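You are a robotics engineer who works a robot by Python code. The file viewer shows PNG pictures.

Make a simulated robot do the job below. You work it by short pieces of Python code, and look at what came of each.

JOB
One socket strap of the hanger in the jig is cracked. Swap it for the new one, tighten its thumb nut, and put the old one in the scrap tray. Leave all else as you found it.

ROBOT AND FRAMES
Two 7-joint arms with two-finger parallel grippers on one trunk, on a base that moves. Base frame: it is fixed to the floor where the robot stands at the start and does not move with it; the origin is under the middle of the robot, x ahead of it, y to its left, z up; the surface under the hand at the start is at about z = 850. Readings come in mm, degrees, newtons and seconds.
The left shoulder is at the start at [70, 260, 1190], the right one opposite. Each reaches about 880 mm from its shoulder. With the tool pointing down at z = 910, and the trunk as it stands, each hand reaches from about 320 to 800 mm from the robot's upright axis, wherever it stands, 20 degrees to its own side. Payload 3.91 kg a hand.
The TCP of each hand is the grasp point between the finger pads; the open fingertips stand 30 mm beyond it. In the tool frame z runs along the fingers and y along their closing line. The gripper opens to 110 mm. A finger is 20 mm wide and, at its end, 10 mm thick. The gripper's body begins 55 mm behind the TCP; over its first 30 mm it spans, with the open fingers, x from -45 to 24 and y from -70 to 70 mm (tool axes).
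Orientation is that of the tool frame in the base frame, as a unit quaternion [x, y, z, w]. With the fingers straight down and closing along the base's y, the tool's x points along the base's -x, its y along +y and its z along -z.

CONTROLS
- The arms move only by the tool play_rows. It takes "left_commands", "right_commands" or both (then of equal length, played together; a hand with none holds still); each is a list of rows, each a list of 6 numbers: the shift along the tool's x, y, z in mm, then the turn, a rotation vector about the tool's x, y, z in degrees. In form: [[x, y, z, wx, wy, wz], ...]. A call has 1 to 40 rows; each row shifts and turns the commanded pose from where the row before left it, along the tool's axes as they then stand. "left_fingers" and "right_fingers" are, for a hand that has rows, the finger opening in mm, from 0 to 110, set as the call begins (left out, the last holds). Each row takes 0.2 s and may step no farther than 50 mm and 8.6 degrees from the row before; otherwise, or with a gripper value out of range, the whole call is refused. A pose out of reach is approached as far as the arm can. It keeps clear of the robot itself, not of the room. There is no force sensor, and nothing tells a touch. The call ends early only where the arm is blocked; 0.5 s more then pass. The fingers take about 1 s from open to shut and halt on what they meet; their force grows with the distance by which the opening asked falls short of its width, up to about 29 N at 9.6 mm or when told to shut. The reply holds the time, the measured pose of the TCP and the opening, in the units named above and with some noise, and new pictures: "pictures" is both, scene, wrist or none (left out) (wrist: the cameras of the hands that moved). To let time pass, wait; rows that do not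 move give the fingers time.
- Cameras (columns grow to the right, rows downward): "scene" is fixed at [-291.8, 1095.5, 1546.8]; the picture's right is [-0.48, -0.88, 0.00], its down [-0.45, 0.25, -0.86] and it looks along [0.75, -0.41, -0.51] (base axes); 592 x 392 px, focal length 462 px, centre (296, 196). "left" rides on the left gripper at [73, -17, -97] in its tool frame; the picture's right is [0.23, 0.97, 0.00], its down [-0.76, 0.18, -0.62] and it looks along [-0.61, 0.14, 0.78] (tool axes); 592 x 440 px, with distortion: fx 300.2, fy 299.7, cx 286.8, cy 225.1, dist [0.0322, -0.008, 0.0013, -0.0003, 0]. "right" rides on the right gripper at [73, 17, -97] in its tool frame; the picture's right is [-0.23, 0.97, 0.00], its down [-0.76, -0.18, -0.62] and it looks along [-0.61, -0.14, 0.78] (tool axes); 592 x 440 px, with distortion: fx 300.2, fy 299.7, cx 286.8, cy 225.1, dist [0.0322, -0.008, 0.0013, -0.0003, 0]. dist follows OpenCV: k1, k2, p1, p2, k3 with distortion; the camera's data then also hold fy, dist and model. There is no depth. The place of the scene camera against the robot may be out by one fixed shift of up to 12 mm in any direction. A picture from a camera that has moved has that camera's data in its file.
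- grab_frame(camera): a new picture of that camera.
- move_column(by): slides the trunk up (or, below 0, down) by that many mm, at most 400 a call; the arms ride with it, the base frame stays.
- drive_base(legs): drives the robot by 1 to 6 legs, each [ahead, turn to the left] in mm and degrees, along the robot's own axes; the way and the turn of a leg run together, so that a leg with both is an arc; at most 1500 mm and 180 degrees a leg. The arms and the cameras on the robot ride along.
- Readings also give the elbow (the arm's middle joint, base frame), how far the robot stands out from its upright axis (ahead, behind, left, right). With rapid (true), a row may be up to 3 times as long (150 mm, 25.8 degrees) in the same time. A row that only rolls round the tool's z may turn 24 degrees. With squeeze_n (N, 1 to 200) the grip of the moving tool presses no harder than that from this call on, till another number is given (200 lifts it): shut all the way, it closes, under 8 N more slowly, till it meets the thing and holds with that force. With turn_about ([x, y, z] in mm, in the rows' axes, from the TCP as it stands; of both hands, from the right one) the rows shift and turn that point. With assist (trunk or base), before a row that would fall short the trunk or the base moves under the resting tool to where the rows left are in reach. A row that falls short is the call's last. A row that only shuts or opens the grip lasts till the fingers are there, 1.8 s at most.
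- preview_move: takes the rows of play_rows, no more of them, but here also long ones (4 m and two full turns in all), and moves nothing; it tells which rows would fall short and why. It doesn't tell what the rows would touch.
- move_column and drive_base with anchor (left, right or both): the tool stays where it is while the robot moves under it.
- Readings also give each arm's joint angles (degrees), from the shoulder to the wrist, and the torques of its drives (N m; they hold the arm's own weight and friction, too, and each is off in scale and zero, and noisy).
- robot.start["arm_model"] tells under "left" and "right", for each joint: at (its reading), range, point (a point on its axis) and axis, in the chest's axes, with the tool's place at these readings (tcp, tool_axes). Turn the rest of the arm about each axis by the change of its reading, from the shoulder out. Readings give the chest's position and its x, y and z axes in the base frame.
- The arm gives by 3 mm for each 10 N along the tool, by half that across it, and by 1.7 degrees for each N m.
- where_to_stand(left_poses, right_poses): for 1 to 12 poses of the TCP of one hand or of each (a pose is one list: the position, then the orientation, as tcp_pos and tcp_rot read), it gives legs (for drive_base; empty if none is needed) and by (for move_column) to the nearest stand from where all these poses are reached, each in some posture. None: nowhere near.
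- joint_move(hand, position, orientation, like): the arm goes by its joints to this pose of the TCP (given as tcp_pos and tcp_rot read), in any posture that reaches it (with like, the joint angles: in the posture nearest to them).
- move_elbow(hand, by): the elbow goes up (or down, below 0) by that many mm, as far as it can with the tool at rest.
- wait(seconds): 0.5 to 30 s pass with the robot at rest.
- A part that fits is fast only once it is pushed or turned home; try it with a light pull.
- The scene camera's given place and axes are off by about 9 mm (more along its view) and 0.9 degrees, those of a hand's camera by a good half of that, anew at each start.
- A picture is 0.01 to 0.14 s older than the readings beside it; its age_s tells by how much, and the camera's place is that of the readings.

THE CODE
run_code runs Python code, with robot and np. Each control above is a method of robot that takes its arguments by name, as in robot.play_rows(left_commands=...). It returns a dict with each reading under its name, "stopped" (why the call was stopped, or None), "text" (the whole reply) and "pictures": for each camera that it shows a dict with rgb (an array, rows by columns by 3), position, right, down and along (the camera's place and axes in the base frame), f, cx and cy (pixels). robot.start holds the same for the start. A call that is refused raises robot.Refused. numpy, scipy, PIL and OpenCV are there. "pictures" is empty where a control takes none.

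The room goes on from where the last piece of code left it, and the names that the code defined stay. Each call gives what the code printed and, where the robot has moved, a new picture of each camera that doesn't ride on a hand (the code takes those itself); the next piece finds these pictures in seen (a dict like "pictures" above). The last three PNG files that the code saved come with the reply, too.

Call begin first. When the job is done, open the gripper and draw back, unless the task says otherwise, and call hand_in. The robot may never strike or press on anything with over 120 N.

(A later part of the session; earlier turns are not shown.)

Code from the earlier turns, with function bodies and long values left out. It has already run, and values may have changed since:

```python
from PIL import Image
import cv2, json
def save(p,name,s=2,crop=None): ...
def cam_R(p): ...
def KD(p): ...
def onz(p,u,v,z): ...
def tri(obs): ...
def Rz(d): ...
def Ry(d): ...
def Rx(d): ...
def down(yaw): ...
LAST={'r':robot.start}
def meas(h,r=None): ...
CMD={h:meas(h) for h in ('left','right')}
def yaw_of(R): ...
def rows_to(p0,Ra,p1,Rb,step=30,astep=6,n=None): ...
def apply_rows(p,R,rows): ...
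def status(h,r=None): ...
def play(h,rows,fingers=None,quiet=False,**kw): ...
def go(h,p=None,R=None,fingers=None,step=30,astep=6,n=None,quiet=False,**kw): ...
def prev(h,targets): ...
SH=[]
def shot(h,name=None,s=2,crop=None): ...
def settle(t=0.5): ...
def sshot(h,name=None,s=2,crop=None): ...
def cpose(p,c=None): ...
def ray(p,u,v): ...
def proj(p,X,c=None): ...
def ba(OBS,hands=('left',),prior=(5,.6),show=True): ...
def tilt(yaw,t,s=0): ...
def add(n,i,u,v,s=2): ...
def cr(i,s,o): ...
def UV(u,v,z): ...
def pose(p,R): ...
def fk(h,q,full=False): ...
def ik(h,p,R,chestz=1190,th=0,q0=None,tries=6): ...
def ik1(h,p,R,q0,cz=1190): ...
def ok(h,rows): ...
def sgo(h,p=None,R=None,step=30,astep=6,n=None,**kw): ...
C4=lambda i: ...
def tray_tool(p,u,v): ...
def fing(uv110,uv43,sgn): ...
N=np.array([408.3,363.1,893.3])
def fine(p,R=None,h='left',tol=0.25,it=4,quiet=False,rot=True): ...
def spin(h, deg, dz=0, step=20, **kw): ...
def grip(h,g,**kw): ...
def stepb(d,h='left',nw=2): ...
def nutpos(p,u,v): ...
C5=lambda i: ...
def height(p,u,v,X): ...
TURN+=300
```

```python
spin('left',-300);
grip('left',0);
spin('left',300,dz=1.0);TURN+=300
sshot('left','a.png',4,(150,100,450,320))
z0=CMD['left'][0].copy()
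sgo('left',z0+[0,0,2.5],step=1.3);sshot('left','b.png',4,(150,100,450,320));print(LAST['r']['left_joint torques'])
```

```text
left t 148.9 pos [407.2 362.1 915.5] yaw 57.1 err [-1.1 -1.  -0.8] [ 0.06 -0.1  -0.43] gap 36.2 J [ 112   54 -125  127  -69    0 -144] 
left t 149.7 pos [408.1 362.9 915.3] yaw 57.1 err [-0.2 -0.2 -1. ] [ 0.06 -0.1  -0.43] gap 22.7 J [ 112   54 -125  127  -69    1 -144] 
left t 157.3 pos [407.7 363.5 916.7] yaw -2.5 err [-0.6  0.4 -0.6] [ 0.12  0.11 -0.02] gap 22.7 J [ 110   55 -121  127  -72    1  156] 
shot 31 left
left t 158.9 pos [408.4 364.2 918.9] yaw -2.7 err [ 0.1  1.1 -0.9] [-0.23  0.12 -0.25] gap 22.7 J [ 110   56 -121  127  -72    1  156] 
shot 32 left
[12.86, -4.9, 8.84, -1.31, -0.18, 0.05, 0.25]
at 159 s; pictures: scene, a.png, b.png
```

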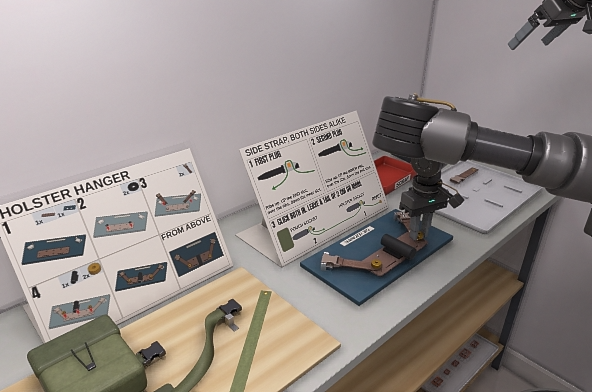

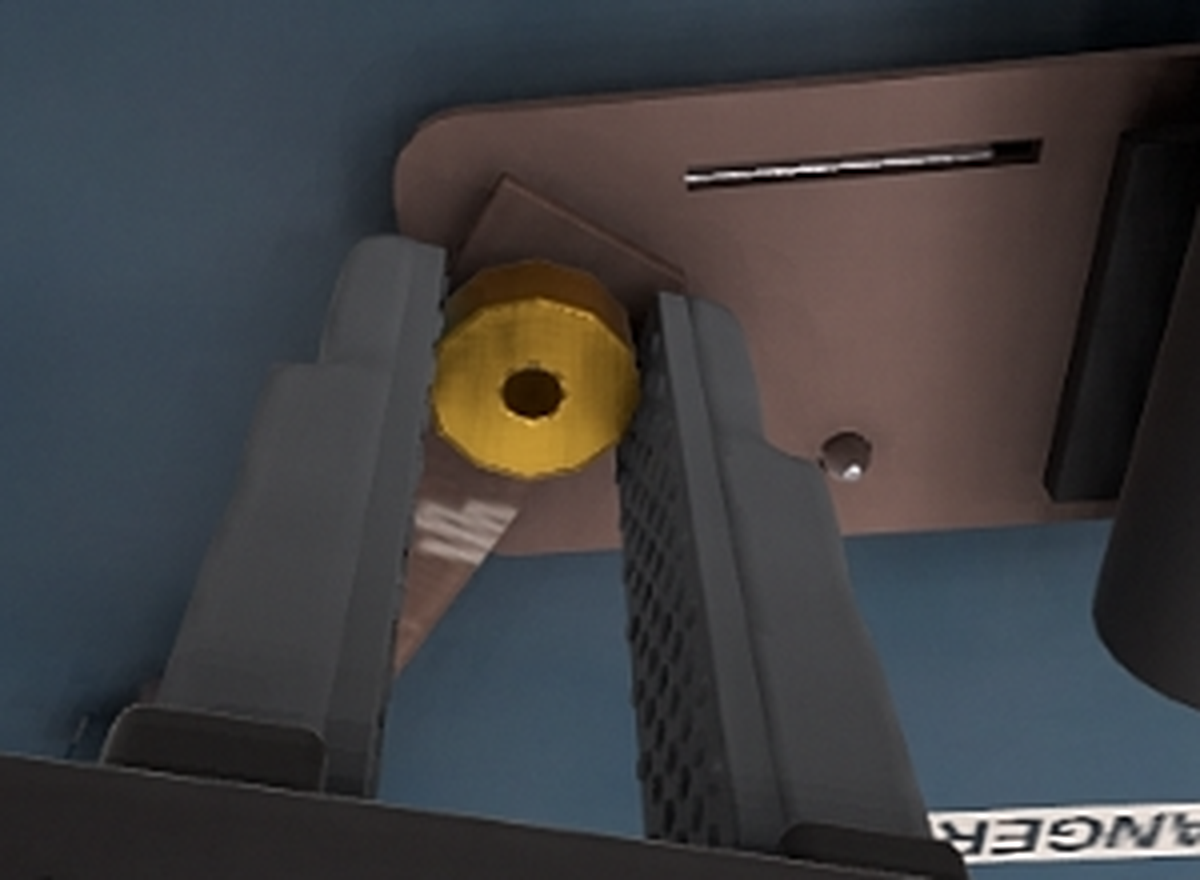

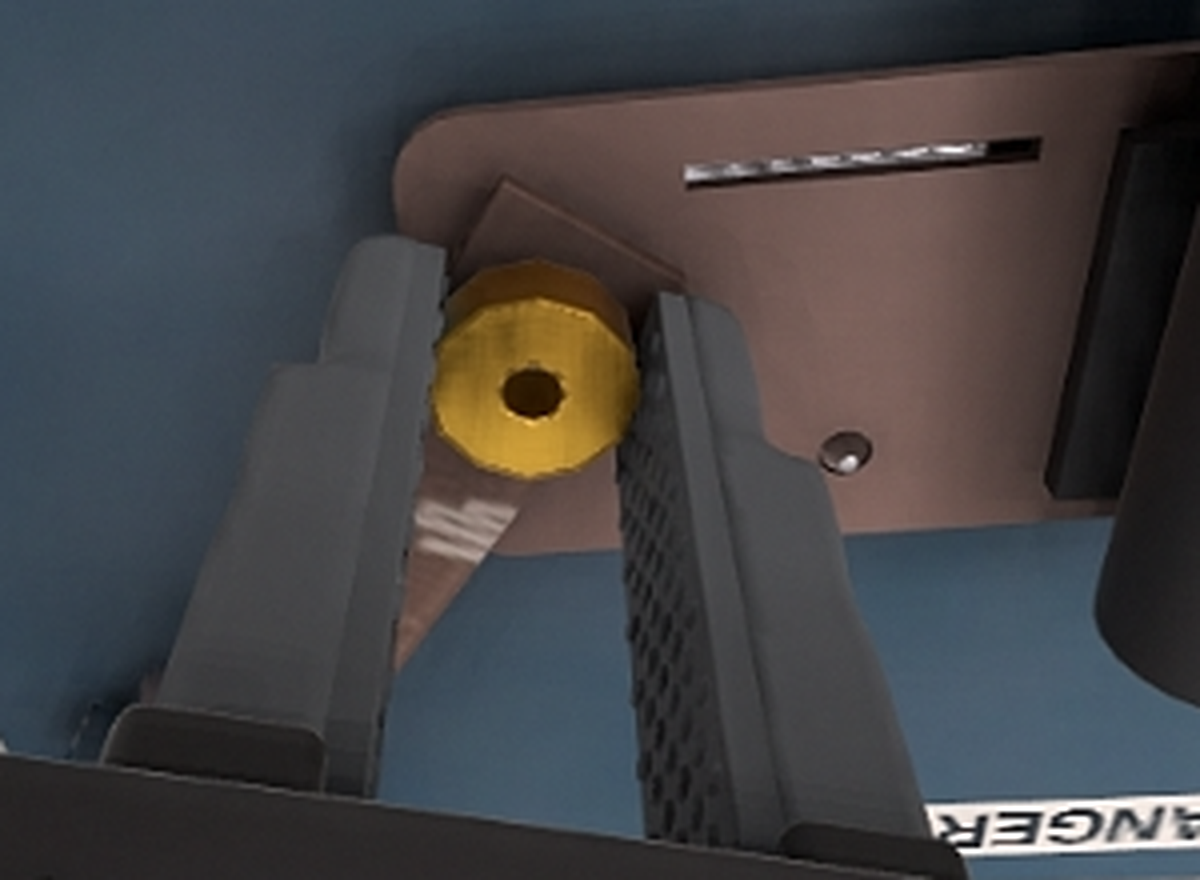

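```python
sgo('left',z0-[0,0,0.3],step=1.3);grip('left',36);sshot('left','a.png',4,(150,100,450,320))
spin('left',-300);
grip('left',0);
spin('left',300,dz=0.8);TURN+=300
sshot('left','b.png',4,(150,100,450,320))
```

```text
left t 160.7 pos [408.2 362.8 916.8] yaw -2.9 err [-0.1 -0.3 -0.2] [ 0.11 -0.   -0.36] gap 22.7 J [ 110   55 -121  127  -72    1  156] 
left t 161.5 pos [407.2 363.4 915.1] yaw -3.0 err [-1.1  0.3 -1.9] [ 0.11 -0.   -0.48] gap 35.7 J [ 110   55 -121  127  -72    0  156] 
shot 33 left
left t 165.5 pos [406.7 363.2 915.2] yaw 57.1 err [-1.6  0.1 -1.8] [ 0.16 -0.05 -0.37] gap 35.7 J [ 112   54 -125  128  -70    0 -144] 
left t 166.3 pos [406.8 363.3 915.1] yaw 57.1 err [-1.5  0.2 -1.9] [ 0.    0.   -0.37] gap 23.0 J [ 112   55 -125  127  -70    0 -144] 
left t 174.0 pos [407.8 362.5 914.9] yaw -2.6 err [-0.5 -0.6 -2.9] [ 0.12  0.11 -0.14] gap 23.0 J [ 110   55 -121  127  -72    0  156] 
shot 34 left
at 175 s; pictures: scene, a.png, b.png
```

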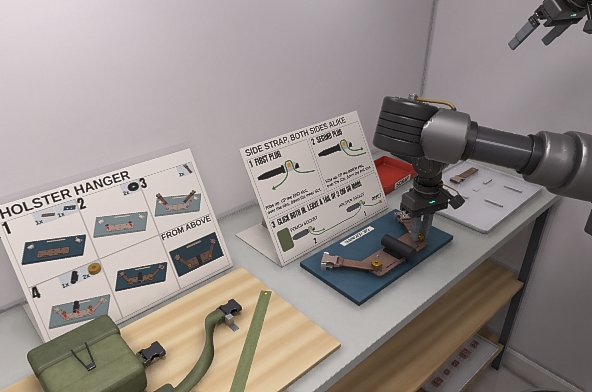

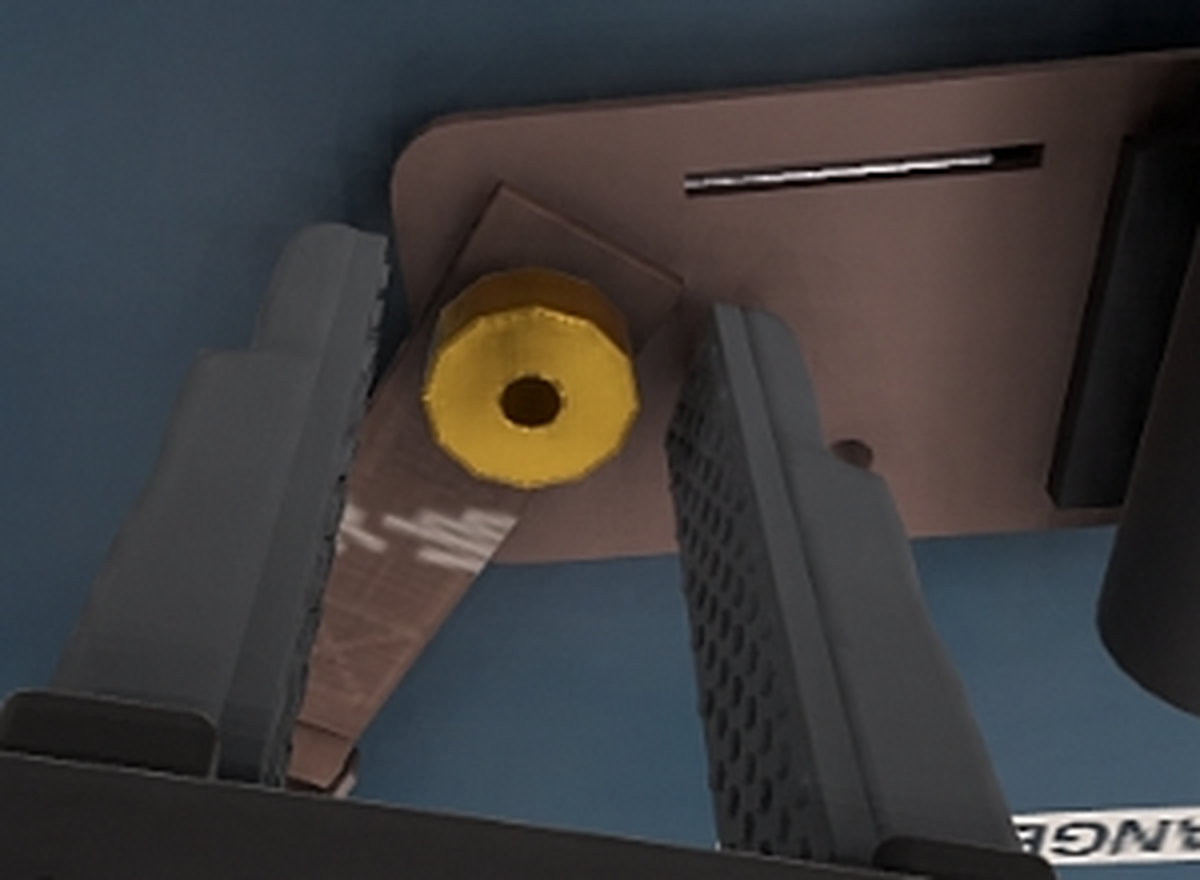

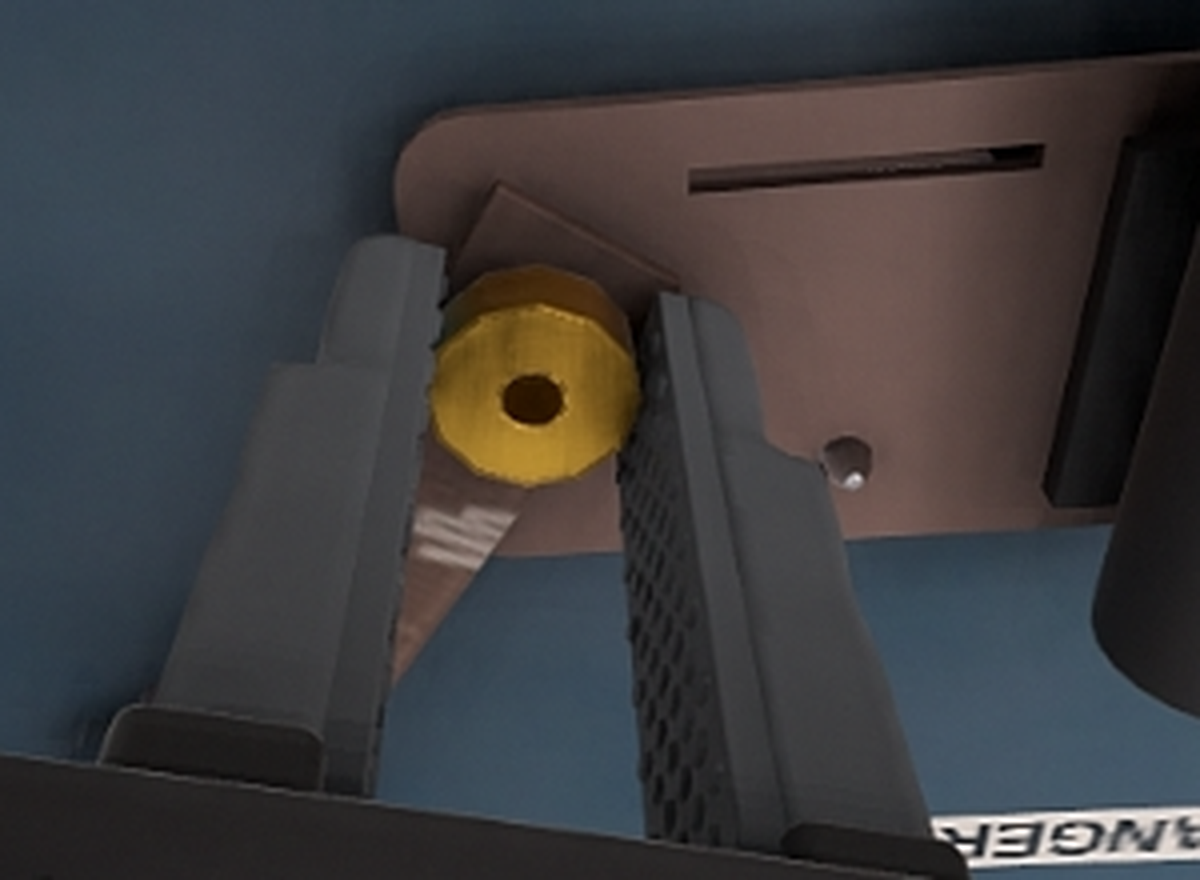

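```python
CMD['left']=(CMD['left'][0]+[-0.5,0,-2.0],CMD['left'][1])
z0=CMD['left'][0].copy()
sgo('left',z0+[0,0,2.5],step=1.3);sshot('left','b.png',4,(150,100,450,320));status('left')
```

```text
left t 175.6 pos [408.4 362.8 916.8] yaw -2.7 err [ 0.6 -0.3 -1.5] [-0.11  0.   -0.25] gap 23.0 J [ 110   56 -121  127  -72    0  156] 
shot 35 left
left t 176.1 pos [408.5 362.8 916.8] yaw -2.7 err [ 0.7 -0.3 -1.5] [-0.12 -0.11 -0.25] gap 23.0 J [ 110   56 -121  127  -72    0  156]
at 176 s; pictures: scene, b.png
```

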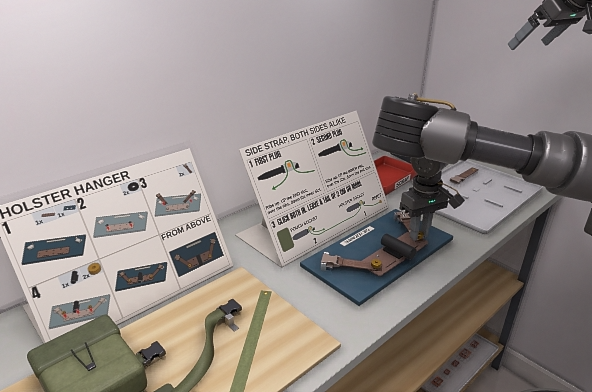

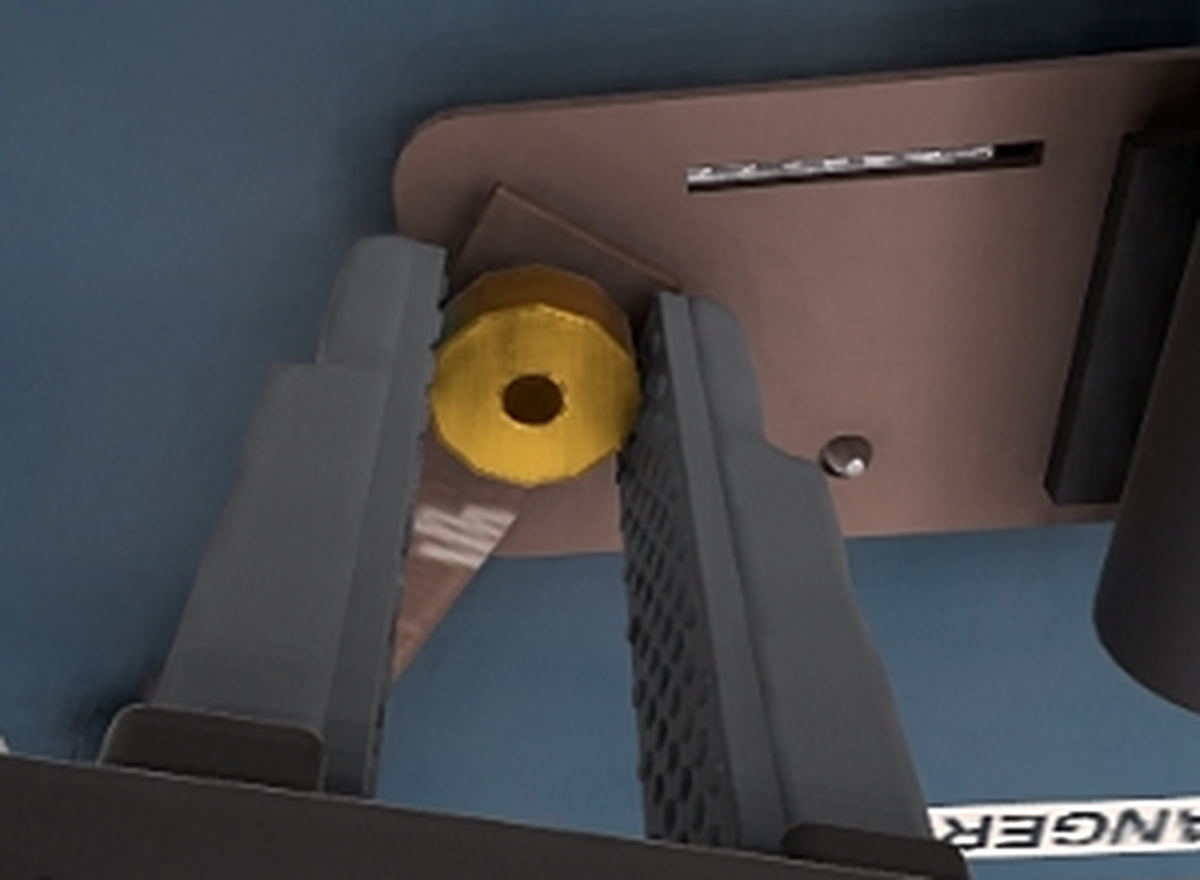

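```python
def stroke_off():
    global TURN
    grip('left',36,quiet=True);spin('left',-300,quiet=True);grip('left',0)
    spin('left',300,dz=0.8);TURN+=300
sgo('left',z0,step=1.3)
grip('left',36,quiet=True);sgo('left',z0+[0,0,1.5])
stroke_off()
sshot('left','a.png',4,(150,100,450,320))
z0=CMD['left'][0].copy()
sgo('left',z0+[0,0,2.5],step=1.3);sshot('left','b.png',4,(150,100,450,320));status('left')
```

```text
left t 177.4 pos [407.  363.  916.2] yaw -2.7 err [-0.8 -0.1  0.4] [ 0.11 -0.   -0.25] gap 23.0 J [ 110   56 -121  127  -72    0  156] 
left t 178.6 pos [408.5 364.4 917.4] yaw -2.7 err [0.7 1.3 0.1] [ 0.11 -0.   -0.25] gap 35.7 J [ 110   56 -121  127  -72    0  156] 
left t 183.0 pos [407.1 363.9 917.4] yaw 57.0 err [-0.7  0.8  0.1] [ 0.    0.   -0.53] gap 21.6 J [ 113   55 -125  127  -69    1 -144] 
left t 190.6 pos [407.9 363.2 917.7] yaw -3.0 err [ 0.1  0.1 -0.4] [ 0.11 -0.12 -0.48] gap 21.6 J [ 110   56 -121  127  -72    0  156] 
shot 36 left
left t 192.3 pos [407.  362.  919.8] yaw -3.1 err [-0.8 -1.1 -0.8] [-0.12 -0.11 -0.59] gap 21.6 J [ 110   56 -121  128  -72    1  156] 
shot 37 left
left t 192.9 pos [406.9 362.  919.8] yaw -3.1 err [-0.9 -1.1 -0.8] [-0.12 -0.11 -0.59] gap 21.6 J [ 110   56 -120  128  -72    1  156]
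at 193 s; pictures: scene, a.png, b.png
```

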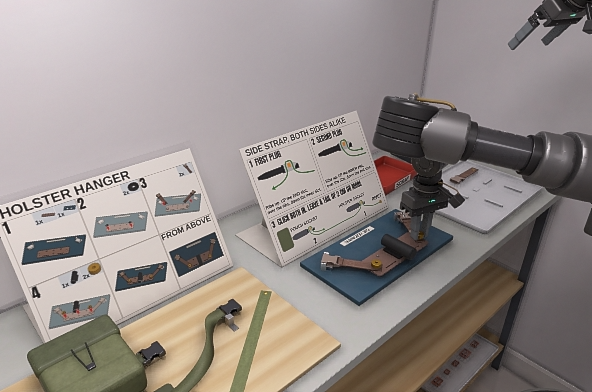

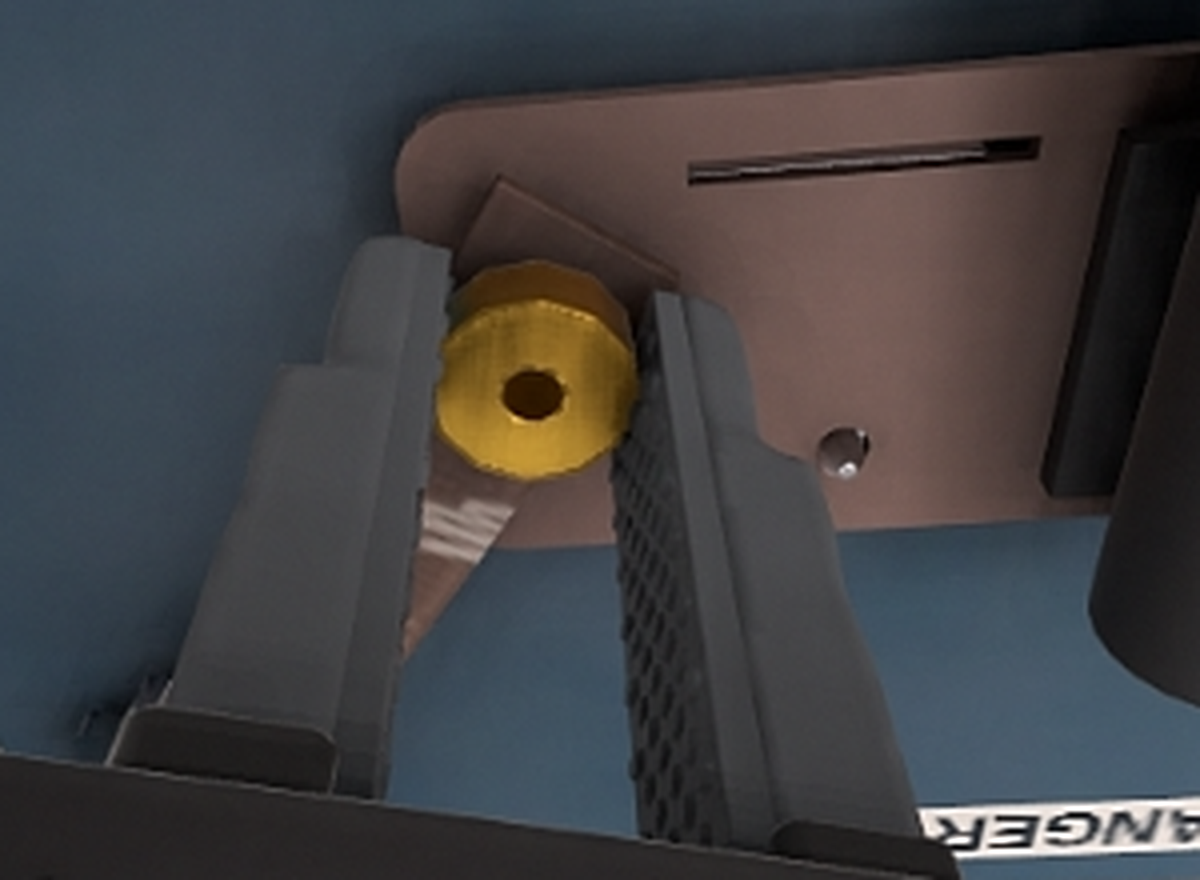

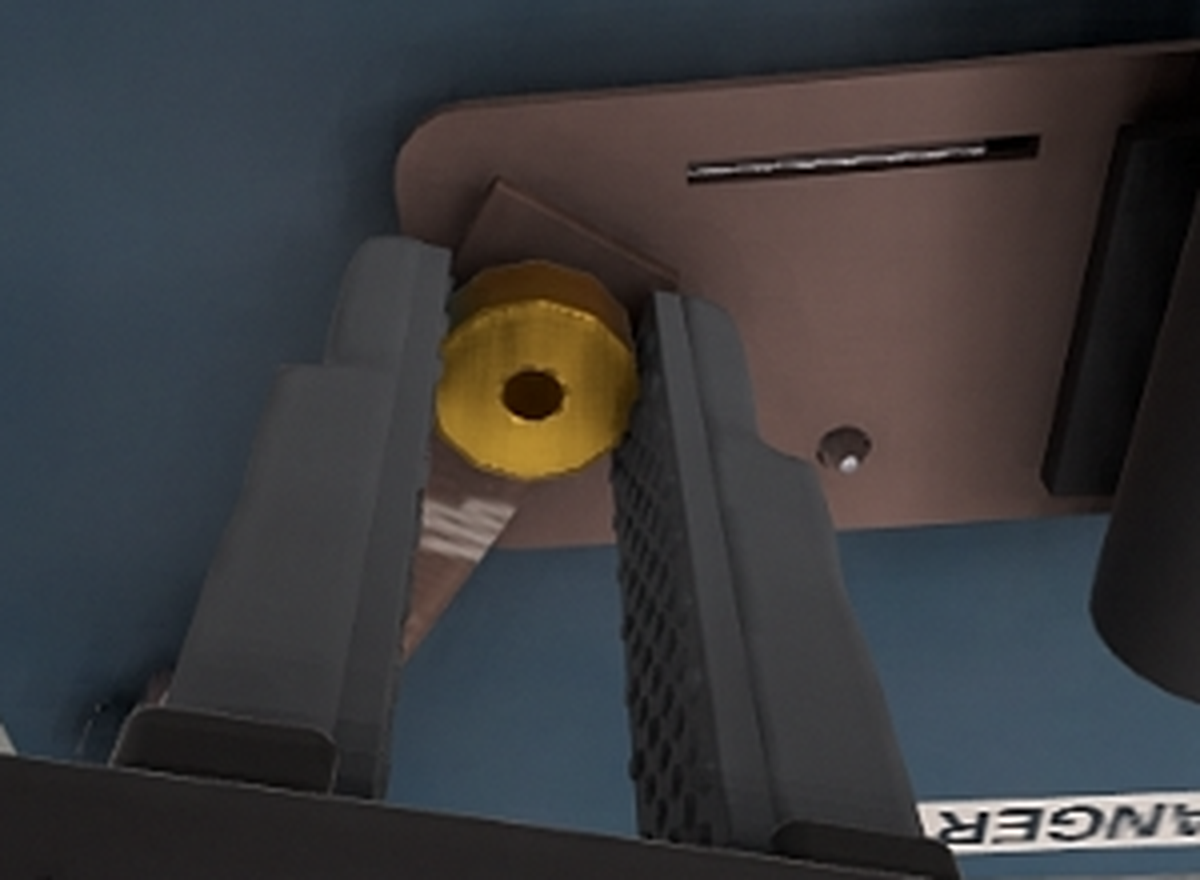

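```python
sgo('left',z0-[0,0,0.3],step=1.3)
def ortho(p,z,c,half=40,res=0.2,rot=0):
    g=np.arange(-half,half,res)
    A,B=np.meshgrid(g,g)
    L=np.stack([-B.ravel(),-A.ravel(),np.zeros(A.size)],1)@Rz(rot).T
    X=L+[c[0],c[1],z]
    uv=proj(p,X)-0.5
    return cv2.remap(np.asarray(p['rgb']).astype(np.uint8),uv[:,0].reshape(A.shape).astype(np.float32),uv[:,1].reshape(A.shape).astype(np.float32),cv2.INTER_CUBIC)
def holec(p,u,v,r=11):
    im=np.asarray(p['rgb']).astype(float);u0,v0=int(u),int(v)
    sub=im[v0-r:v0+r+1,u0-r:u0+r+1,0];yy,xx=np.mgrid[-r:r+1,-r:r+1]
    ring=(xx**2+yy**2<=r*r)
    hi=np.median(sub[ring&(xx**2+yy**2>(r-1.5)**2)]);lo=np.percentile(sub[ring],15)
    w=np.clip((0.5*(hi+lo)-sub)/(0.25*(hi-lo))+.5,0,1)*ring
    return u0+.5+(w*xx).sum()/w.sum(),v0+.5+(w*yy).sum()/w.sum()
def gray(im): return cv2.GaussianBlur(cv2.cvtColor(im,cv2.COLOR_RGB2GRAY).astype(np.float32),(0,0),1.5)
def grad(im):
    g=np.log(gray(im)+8);return np.hypot(cv2.Sobel(g,cv2.CV_32F,1,0),cv2.Sobel(g,cv2.CV_32F,0,1))
def match(ref,im,box,m=20):
    x0,y0,x1,y1=box
    r=cv2.matchTemplate(im[y0-m:y1+m,x0-m:x1+m],ref[y0:y1,x0:x1],cv2.TM_CCOEFF_NORMED)
    _,mx,_,(x,y)=cv2.minMaxLoc(r);return x-m,y-m,mx
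cc=[395,365]
ref=ortho(SH[22],876.5,cc)
ims=[]
for i,uv in ((22,(285,163)),(27,(284,196)),(30,(283,198)),(33,(283,200)),(34,(283,200)),(36,(283,198)),(37,(283,198))):
    im=ortho(SH[i],876.5,cc);ims.append(im)
    dx,dy,mx=match(grad(ref),grad(im),(240,240,320,300))
    sft=np.array([-dy*.2,-dx*.2,0])
    h=holec(SH[i],*uv) if i!=22 else (150+540/4,60+411/4)
    print(i,sft,round(mx,2),np.round(h,1),height(SH[i],*h,N*[1,1,0]+[-.26,-.4,0]+sft)-sft)
Image.fromarray(np.vstack([np.hstack(ims[:3]),np.hstack(ims[3:6])])).save('a.png')
```

```text
left t 193.5 pos [407.5 363.  917.6] yaw -3.1 err [-0.3 -0.1 -0.2] [ 0.11 -0.12 -0.59] gap 21.6 J [ 110   56 -121  127  -72    0  156] 
22 [0. 0. 0.] 1.0 [285.  162.8] [408.04 362.7  893.3 ]
27 [0.8 0.4 0. ] 0.9 [284.1 196.5] [407.9  363.57 894.58]
30 [ 2.  -0.6  0. ] 0.89 [282.8 197.6] [407.94 363.43 895.28]
33 [0.2 0.  0. ] 0.88 [282.7 200.4] [408.   362.99 895.53]
34 [-0.2 -1.8  0. ] 0.88 [283.2 199.9] [408.   362.99 896.73]
36 [-1.2 -0.8  0. ] 0.87 [283.2 198.6] [408.04 362.69 897.32]
37 [-0.8  1.   0. ] 0.85 [283.2 198.6] [408.11 362.16 898.43]
at 194 s; pictures: scene, a.png
```

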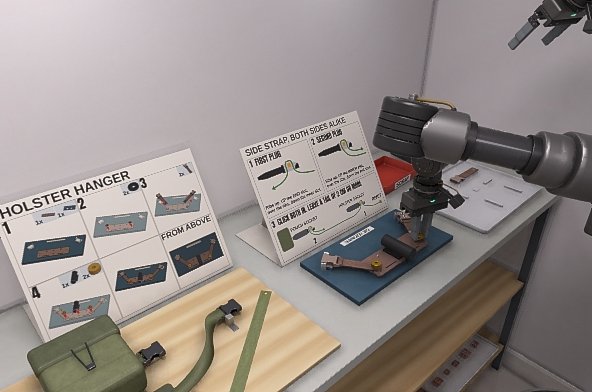

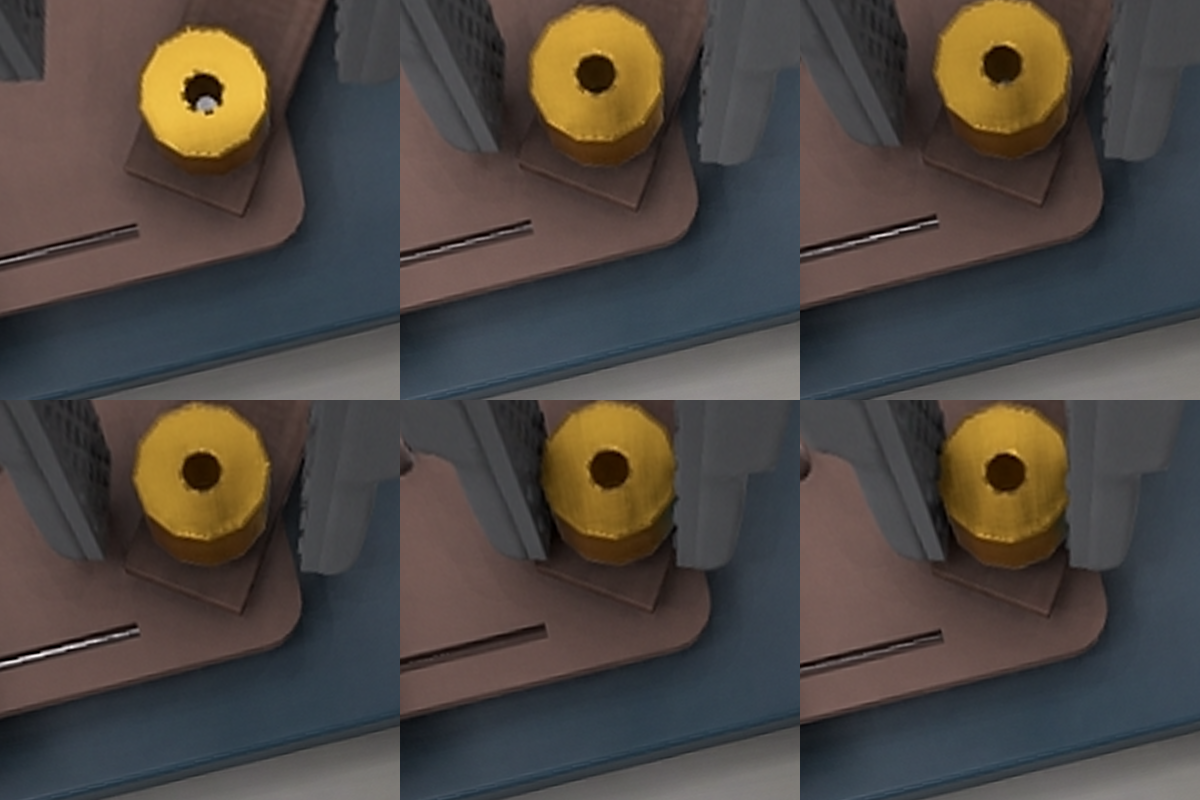

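```python
stroke_off()
sshot('left','a.png',4,(150,100,450,320))
z0=CMD['left'][0].copy()
sgo('left',z0+[0,0,2.5],step=1.3);sshot('left','b.png',4,(150,100,450,320));status('left')
```

```text
left t 198.3 pos [408.1 363.3 916.1] yaw 56.7 err [ 0.3  0.2 -1.7] [-0.16  0.05 -0.78] gap 22.5 J [ 113   54 -125  127  -69    1 -144] 
left t 206.4 pos [408.2 362.7 917.6] yaw -3.2 err [ 0.4 -0.4 -1. ] [-0.12 -0.11 -0.71] gap 22.5 J [ 109   56 -120  127  -72    0  155] 
shot 38 left
left t 208.1 pos [407.9 362.5 918.8] yaw -3.3 err [ 0.1 -0.6 -2.3] [-0.23 -0.11 -0.82] gap 22.5 J [ 109   56 -120  127  -72    0  155] 
shot 39 left
left t 208.6 pos [407.8 362.5 918.9] yaw -3.3 err [ 0.  -0.6 -2.2] [-0.23 -0.11 -0.82] gap 22.5 J [ 109   56 -120  127  -72    0  155]
at 209 s; pictures: scene, a.png, b.png
```

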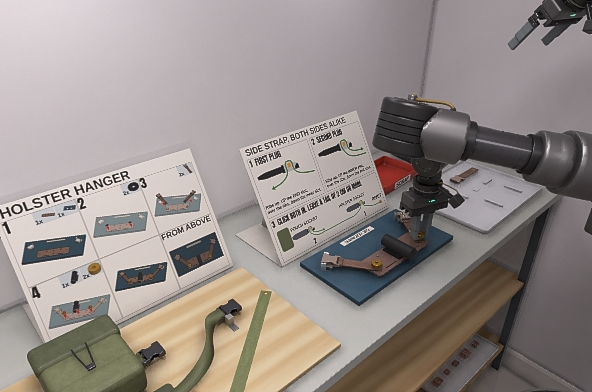

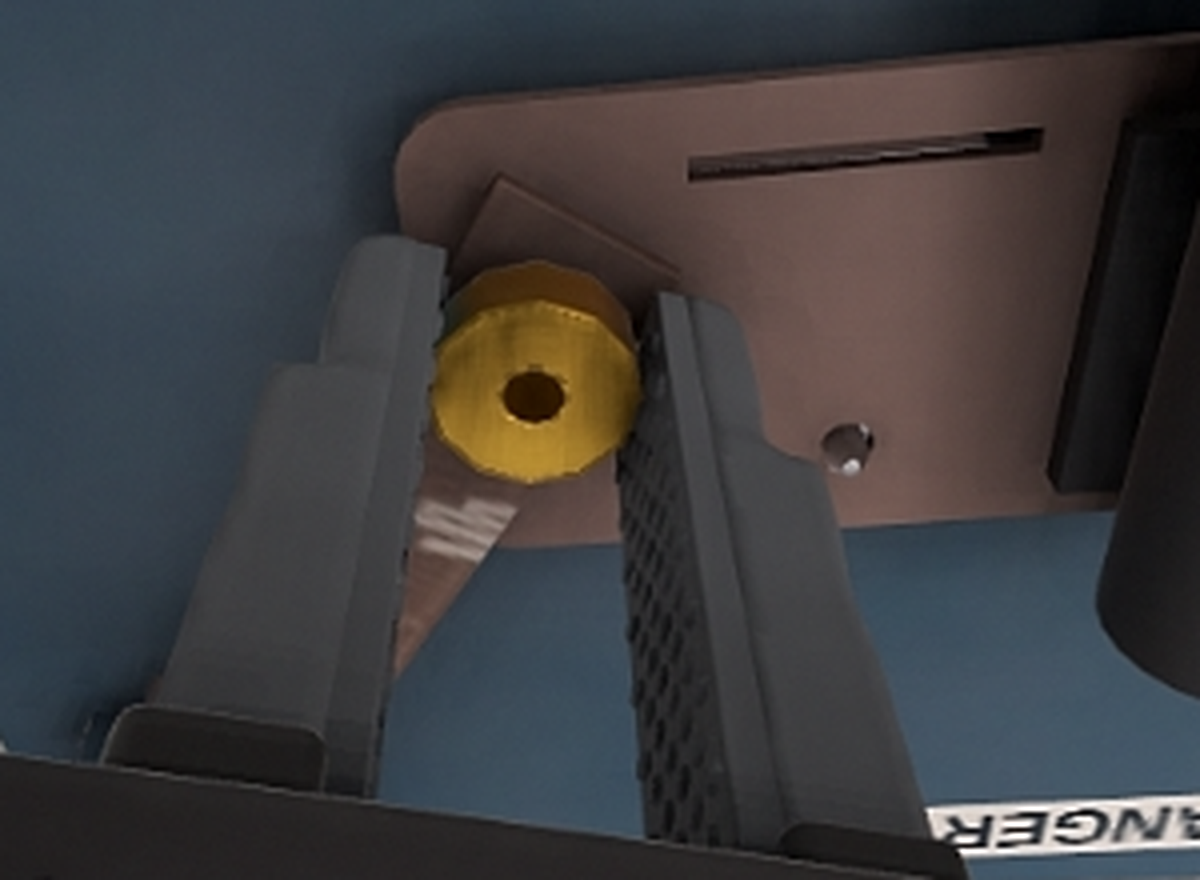

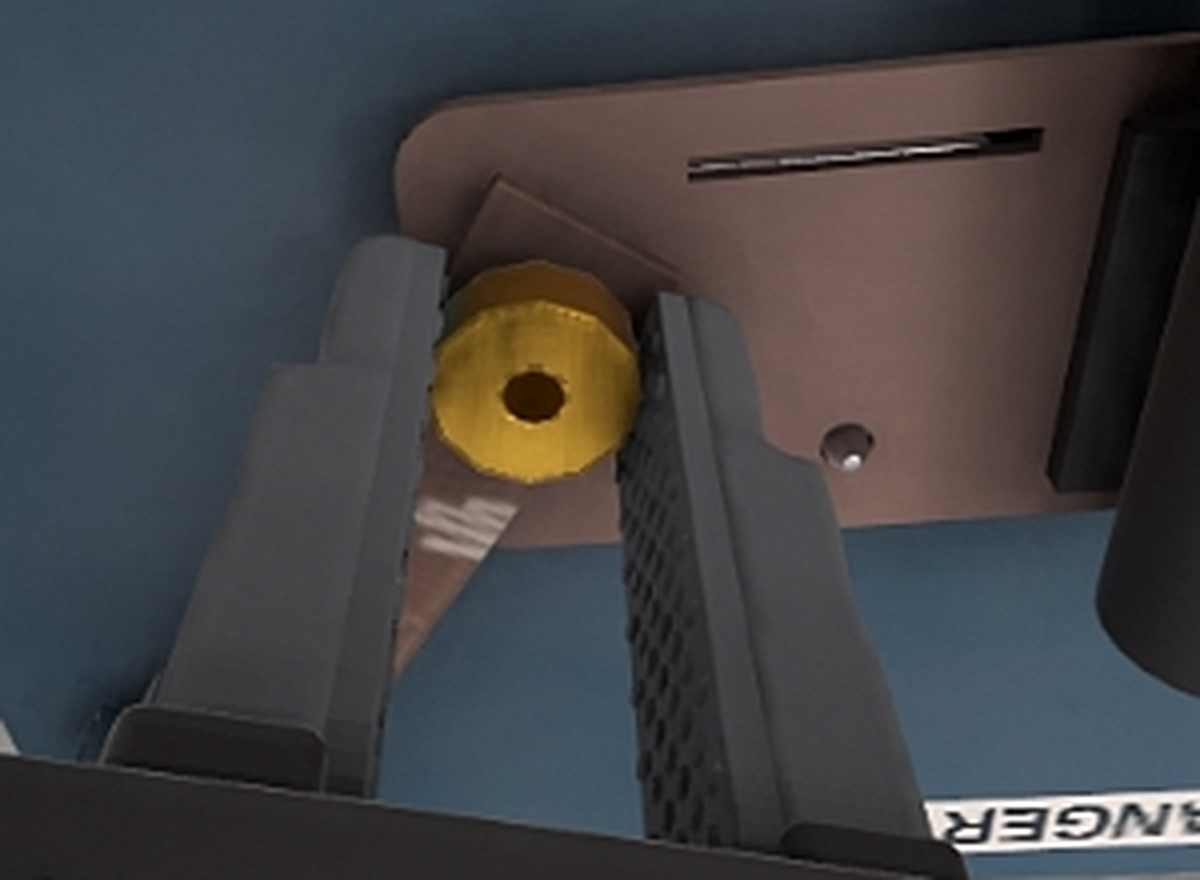

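```python
sgo('left',z0,step=1.3)
stroke_off()
sshot('left','a.png',4,(150,100,450,320))
z0=CMD['left'][0].copy()
sgo('left',z0+[0,0,2.5],step=1.3);sshot('left','b.png',4,(150,100,450,320));status('left')
```

```text
left t 209.2 pos [408.  363.4 917. ] yaw -3.2 err [ 0.2  0.3 -1.6] [-0.   -0.11 -0.71] gap 22.5 J [ 109   56 -120  127  -72    0  155] 
left t 214.6 pos [407.5 363.1 916.9] yaw 56.7 err [-0.3 -0.  -1.7] [ 0.06 -0.1  -0.78] gap 22.9 J [ 112   55 -124  127  -70    0 -144] 
left t 222.3 pos [407.7 363.4 916.9] yaw -3.0 err [-0.1  0.3 -2.5] [ 0.11 -0.   -0.48] gap 22.9 J [ 110   56 -120  127  -72    1  156] 
shot 40 left
left t 223.3 pos [407.7 363.7 917.2] yaw -3.2 err [-0.1  0.6 -4.7] [ 0.11 -0.   -0.71] gap 22.9 J [ 110   56 -120  127  -73    1  156] 
shot 41 left
left t 223.8 pos [408.  363.8 918.3] yaw -3.2 err [ 0.2  0.7 -3.6] [ 0.23  0.11 -0.71] gap 22.9 J [ 110   56 -120  127  -73    1  156]
at 224 s; pictures: scene, a.png, b.png
```

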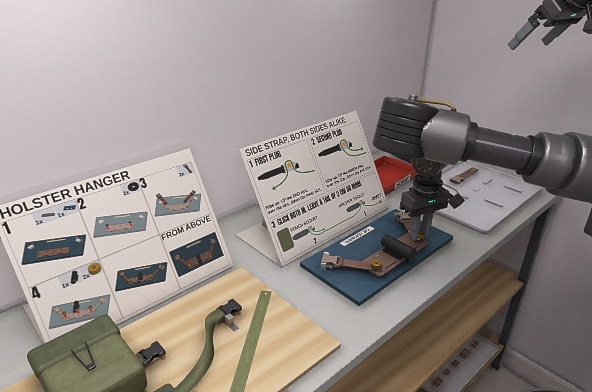

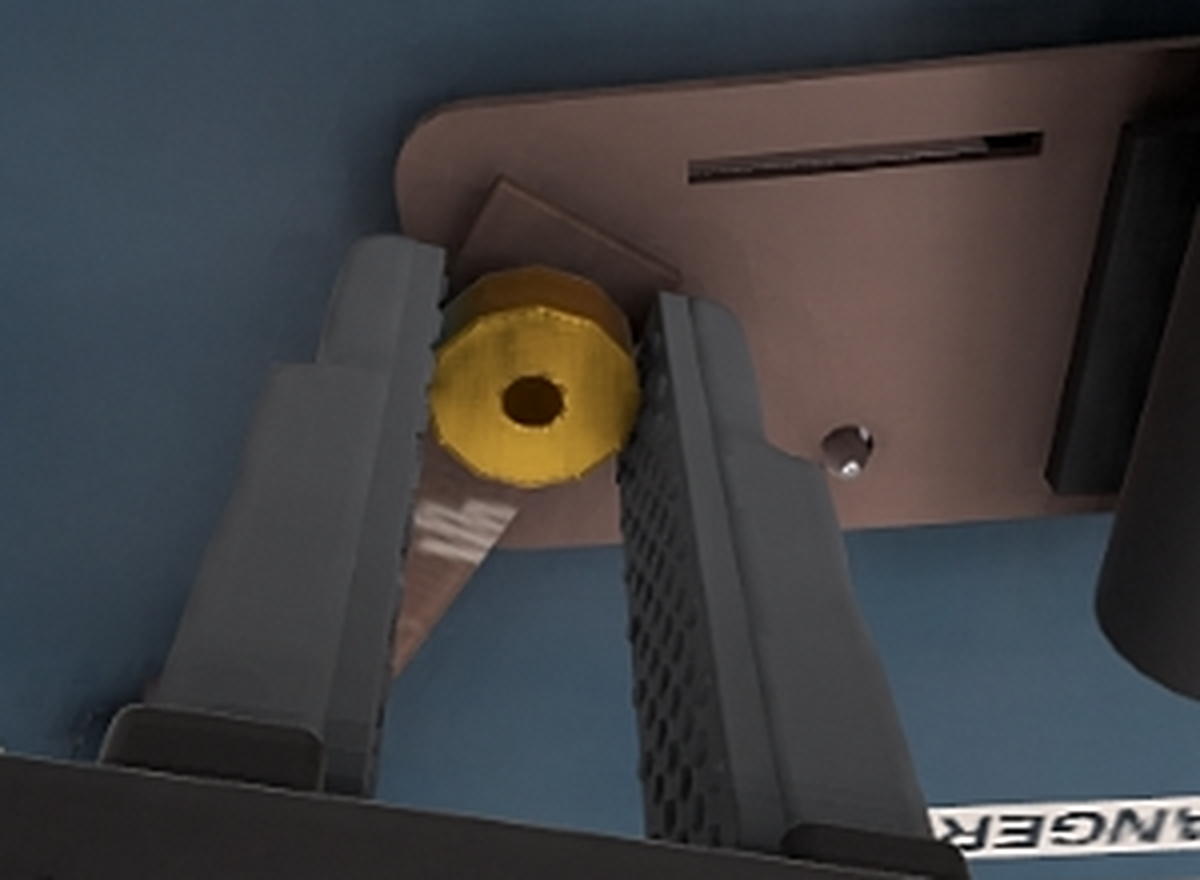

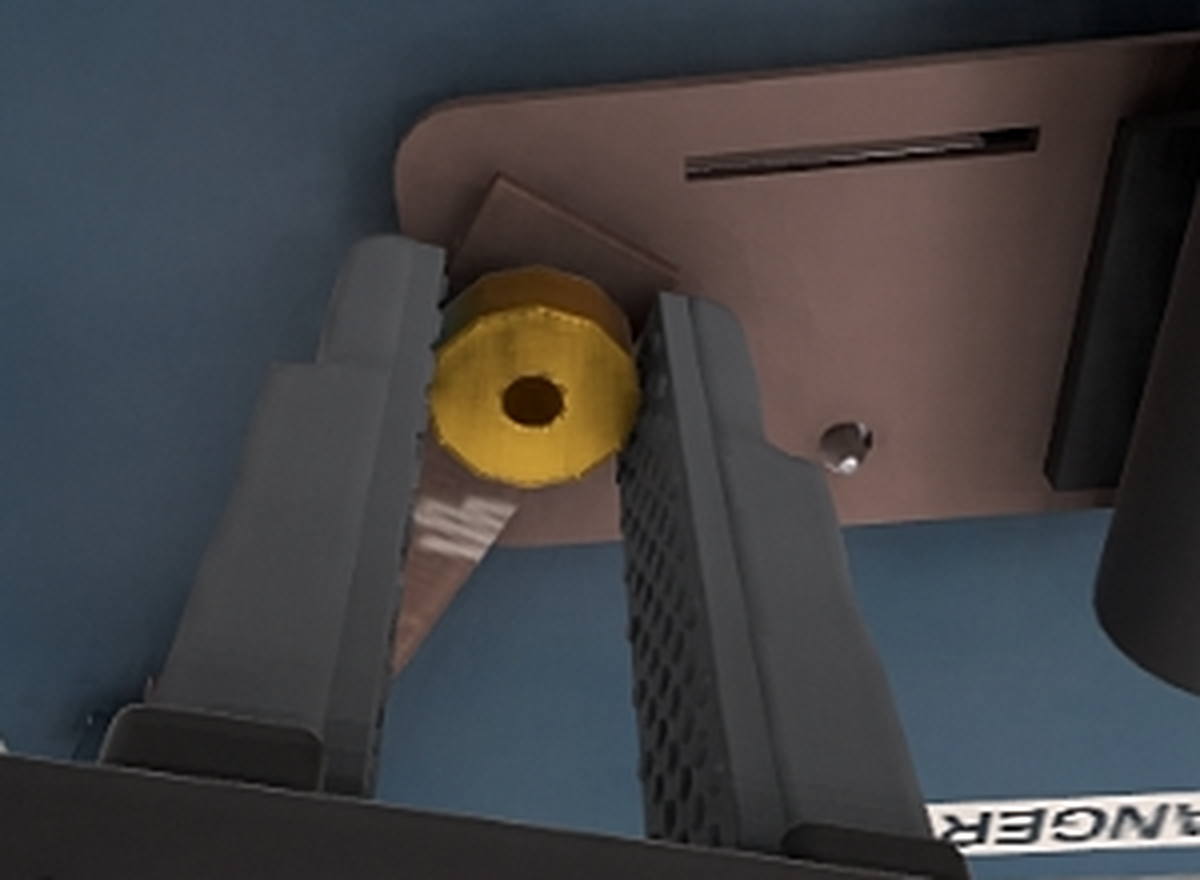

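```python
CMD['left']=(CMD['left'][0]+[0,0,-3.3],CMD['left'][1])
sgo('left',CMD['left'][0]+[0,0,3],step=1.5);sshot('left','a.png',4,(150,100,450,320));status('left')
```

```text
left t 224.7 pos [405.9 363.3 922.2] yaw -3.2 err [-1.9  0.2  0.6] [ 0.23  0.11 -0.71] gap 22.9 J [ 110   56 -120  128  -73    1  156] 
shot 42 left
left t 225.2 pos [406.1 363.4 922. ] yaw -3.2 err [-1.7  0.3  0.4] [ 0.23  0.11 -0.71] gap 22.9 J [ 110   56 -120  128  -73    1  156]
at 225 s; pictures: scene, a.png
```

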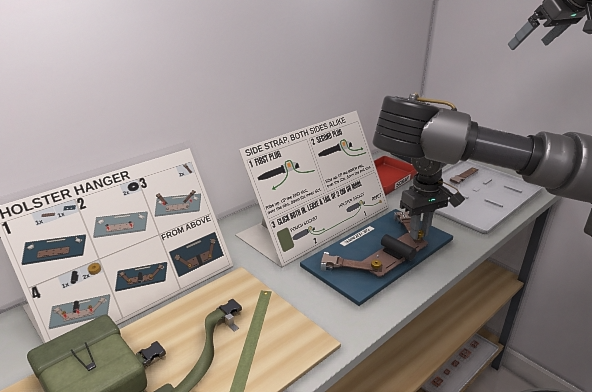

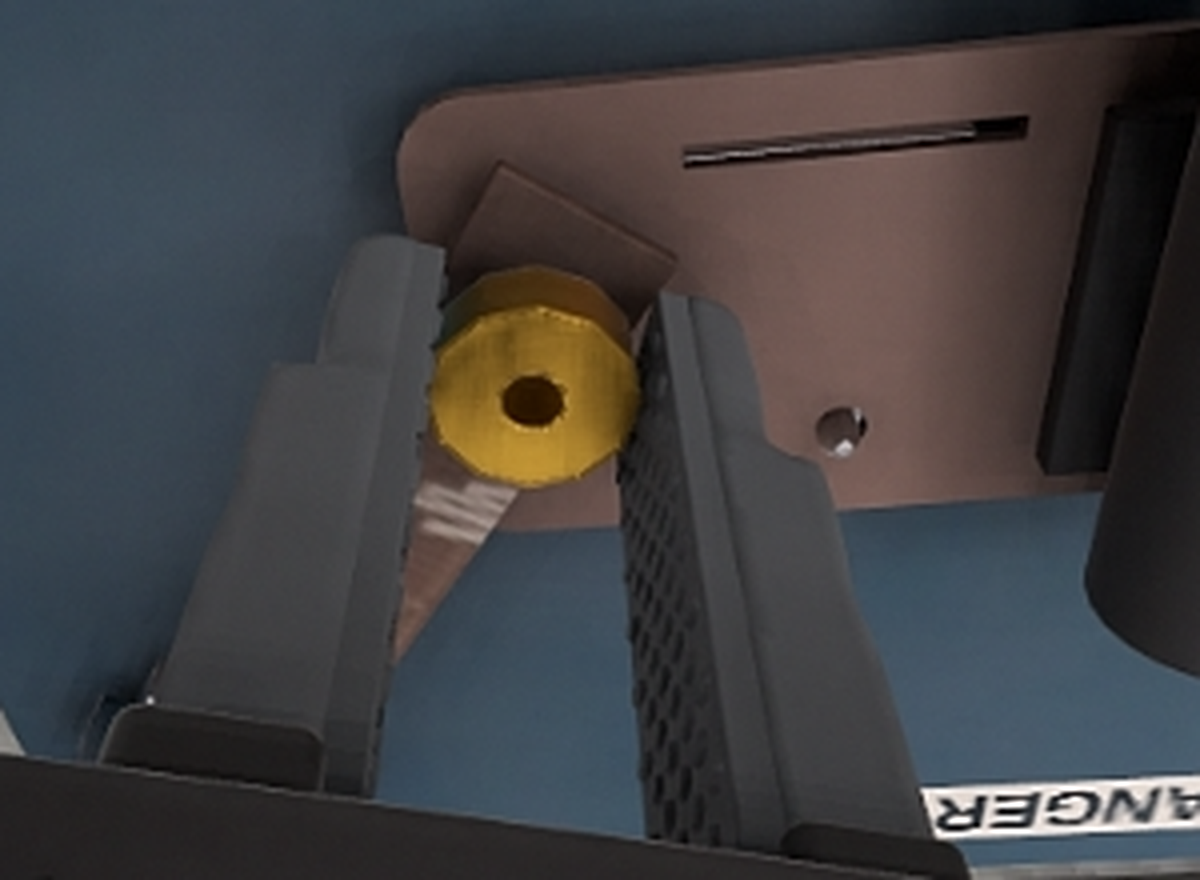

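```python
sgo('left',[408,363.1,960],step=8);sshot('left','a.png',4,(150,40,450,260))
sgo('left',[425,296,960],-3)
sgo('left',[425,296,905],-3,step=15);sshot('left','b.png',2)
o,d=tray_tool(SH[-1],283.2,200.2);print(o+d*(0-o[0])/d[0])
o,d=tray_tool(SH[-1],150+540/4,100+266/4);print(o+d*(11.8-o[0])/d[0])
```

```text
left t 226.9 pos [408.4 364.8 960.5] yaw -3.2 err [0.4 1.7 0.5] [ 0.23  0.11 -0.71] gap 22.9 J [ 117   56 -120  129  -76    7  157] 
shot 43 left
left t 228.5 pos [423.5 295.8 960.2] yaw -3.6 err [-1.5 -0.2  0.2] [-0.   -0.11 -0.55] gap 22.9 J [ 114   44 -117  128  -72    7  167] 
left t 229.9 pos [424.  295.5 905.7] yaw -3.8 err [-1.  -0.5  0.7] [-0.   -0.11 -0.78] gap 22.9 J [ 106   44 -120  126  -68   -1  165] 
shot 44 left
[ 0.   -0.05 21.42]
[11.8  -1.85 30.03]
at 230 s; pictures: scene, a.png, b.png
```

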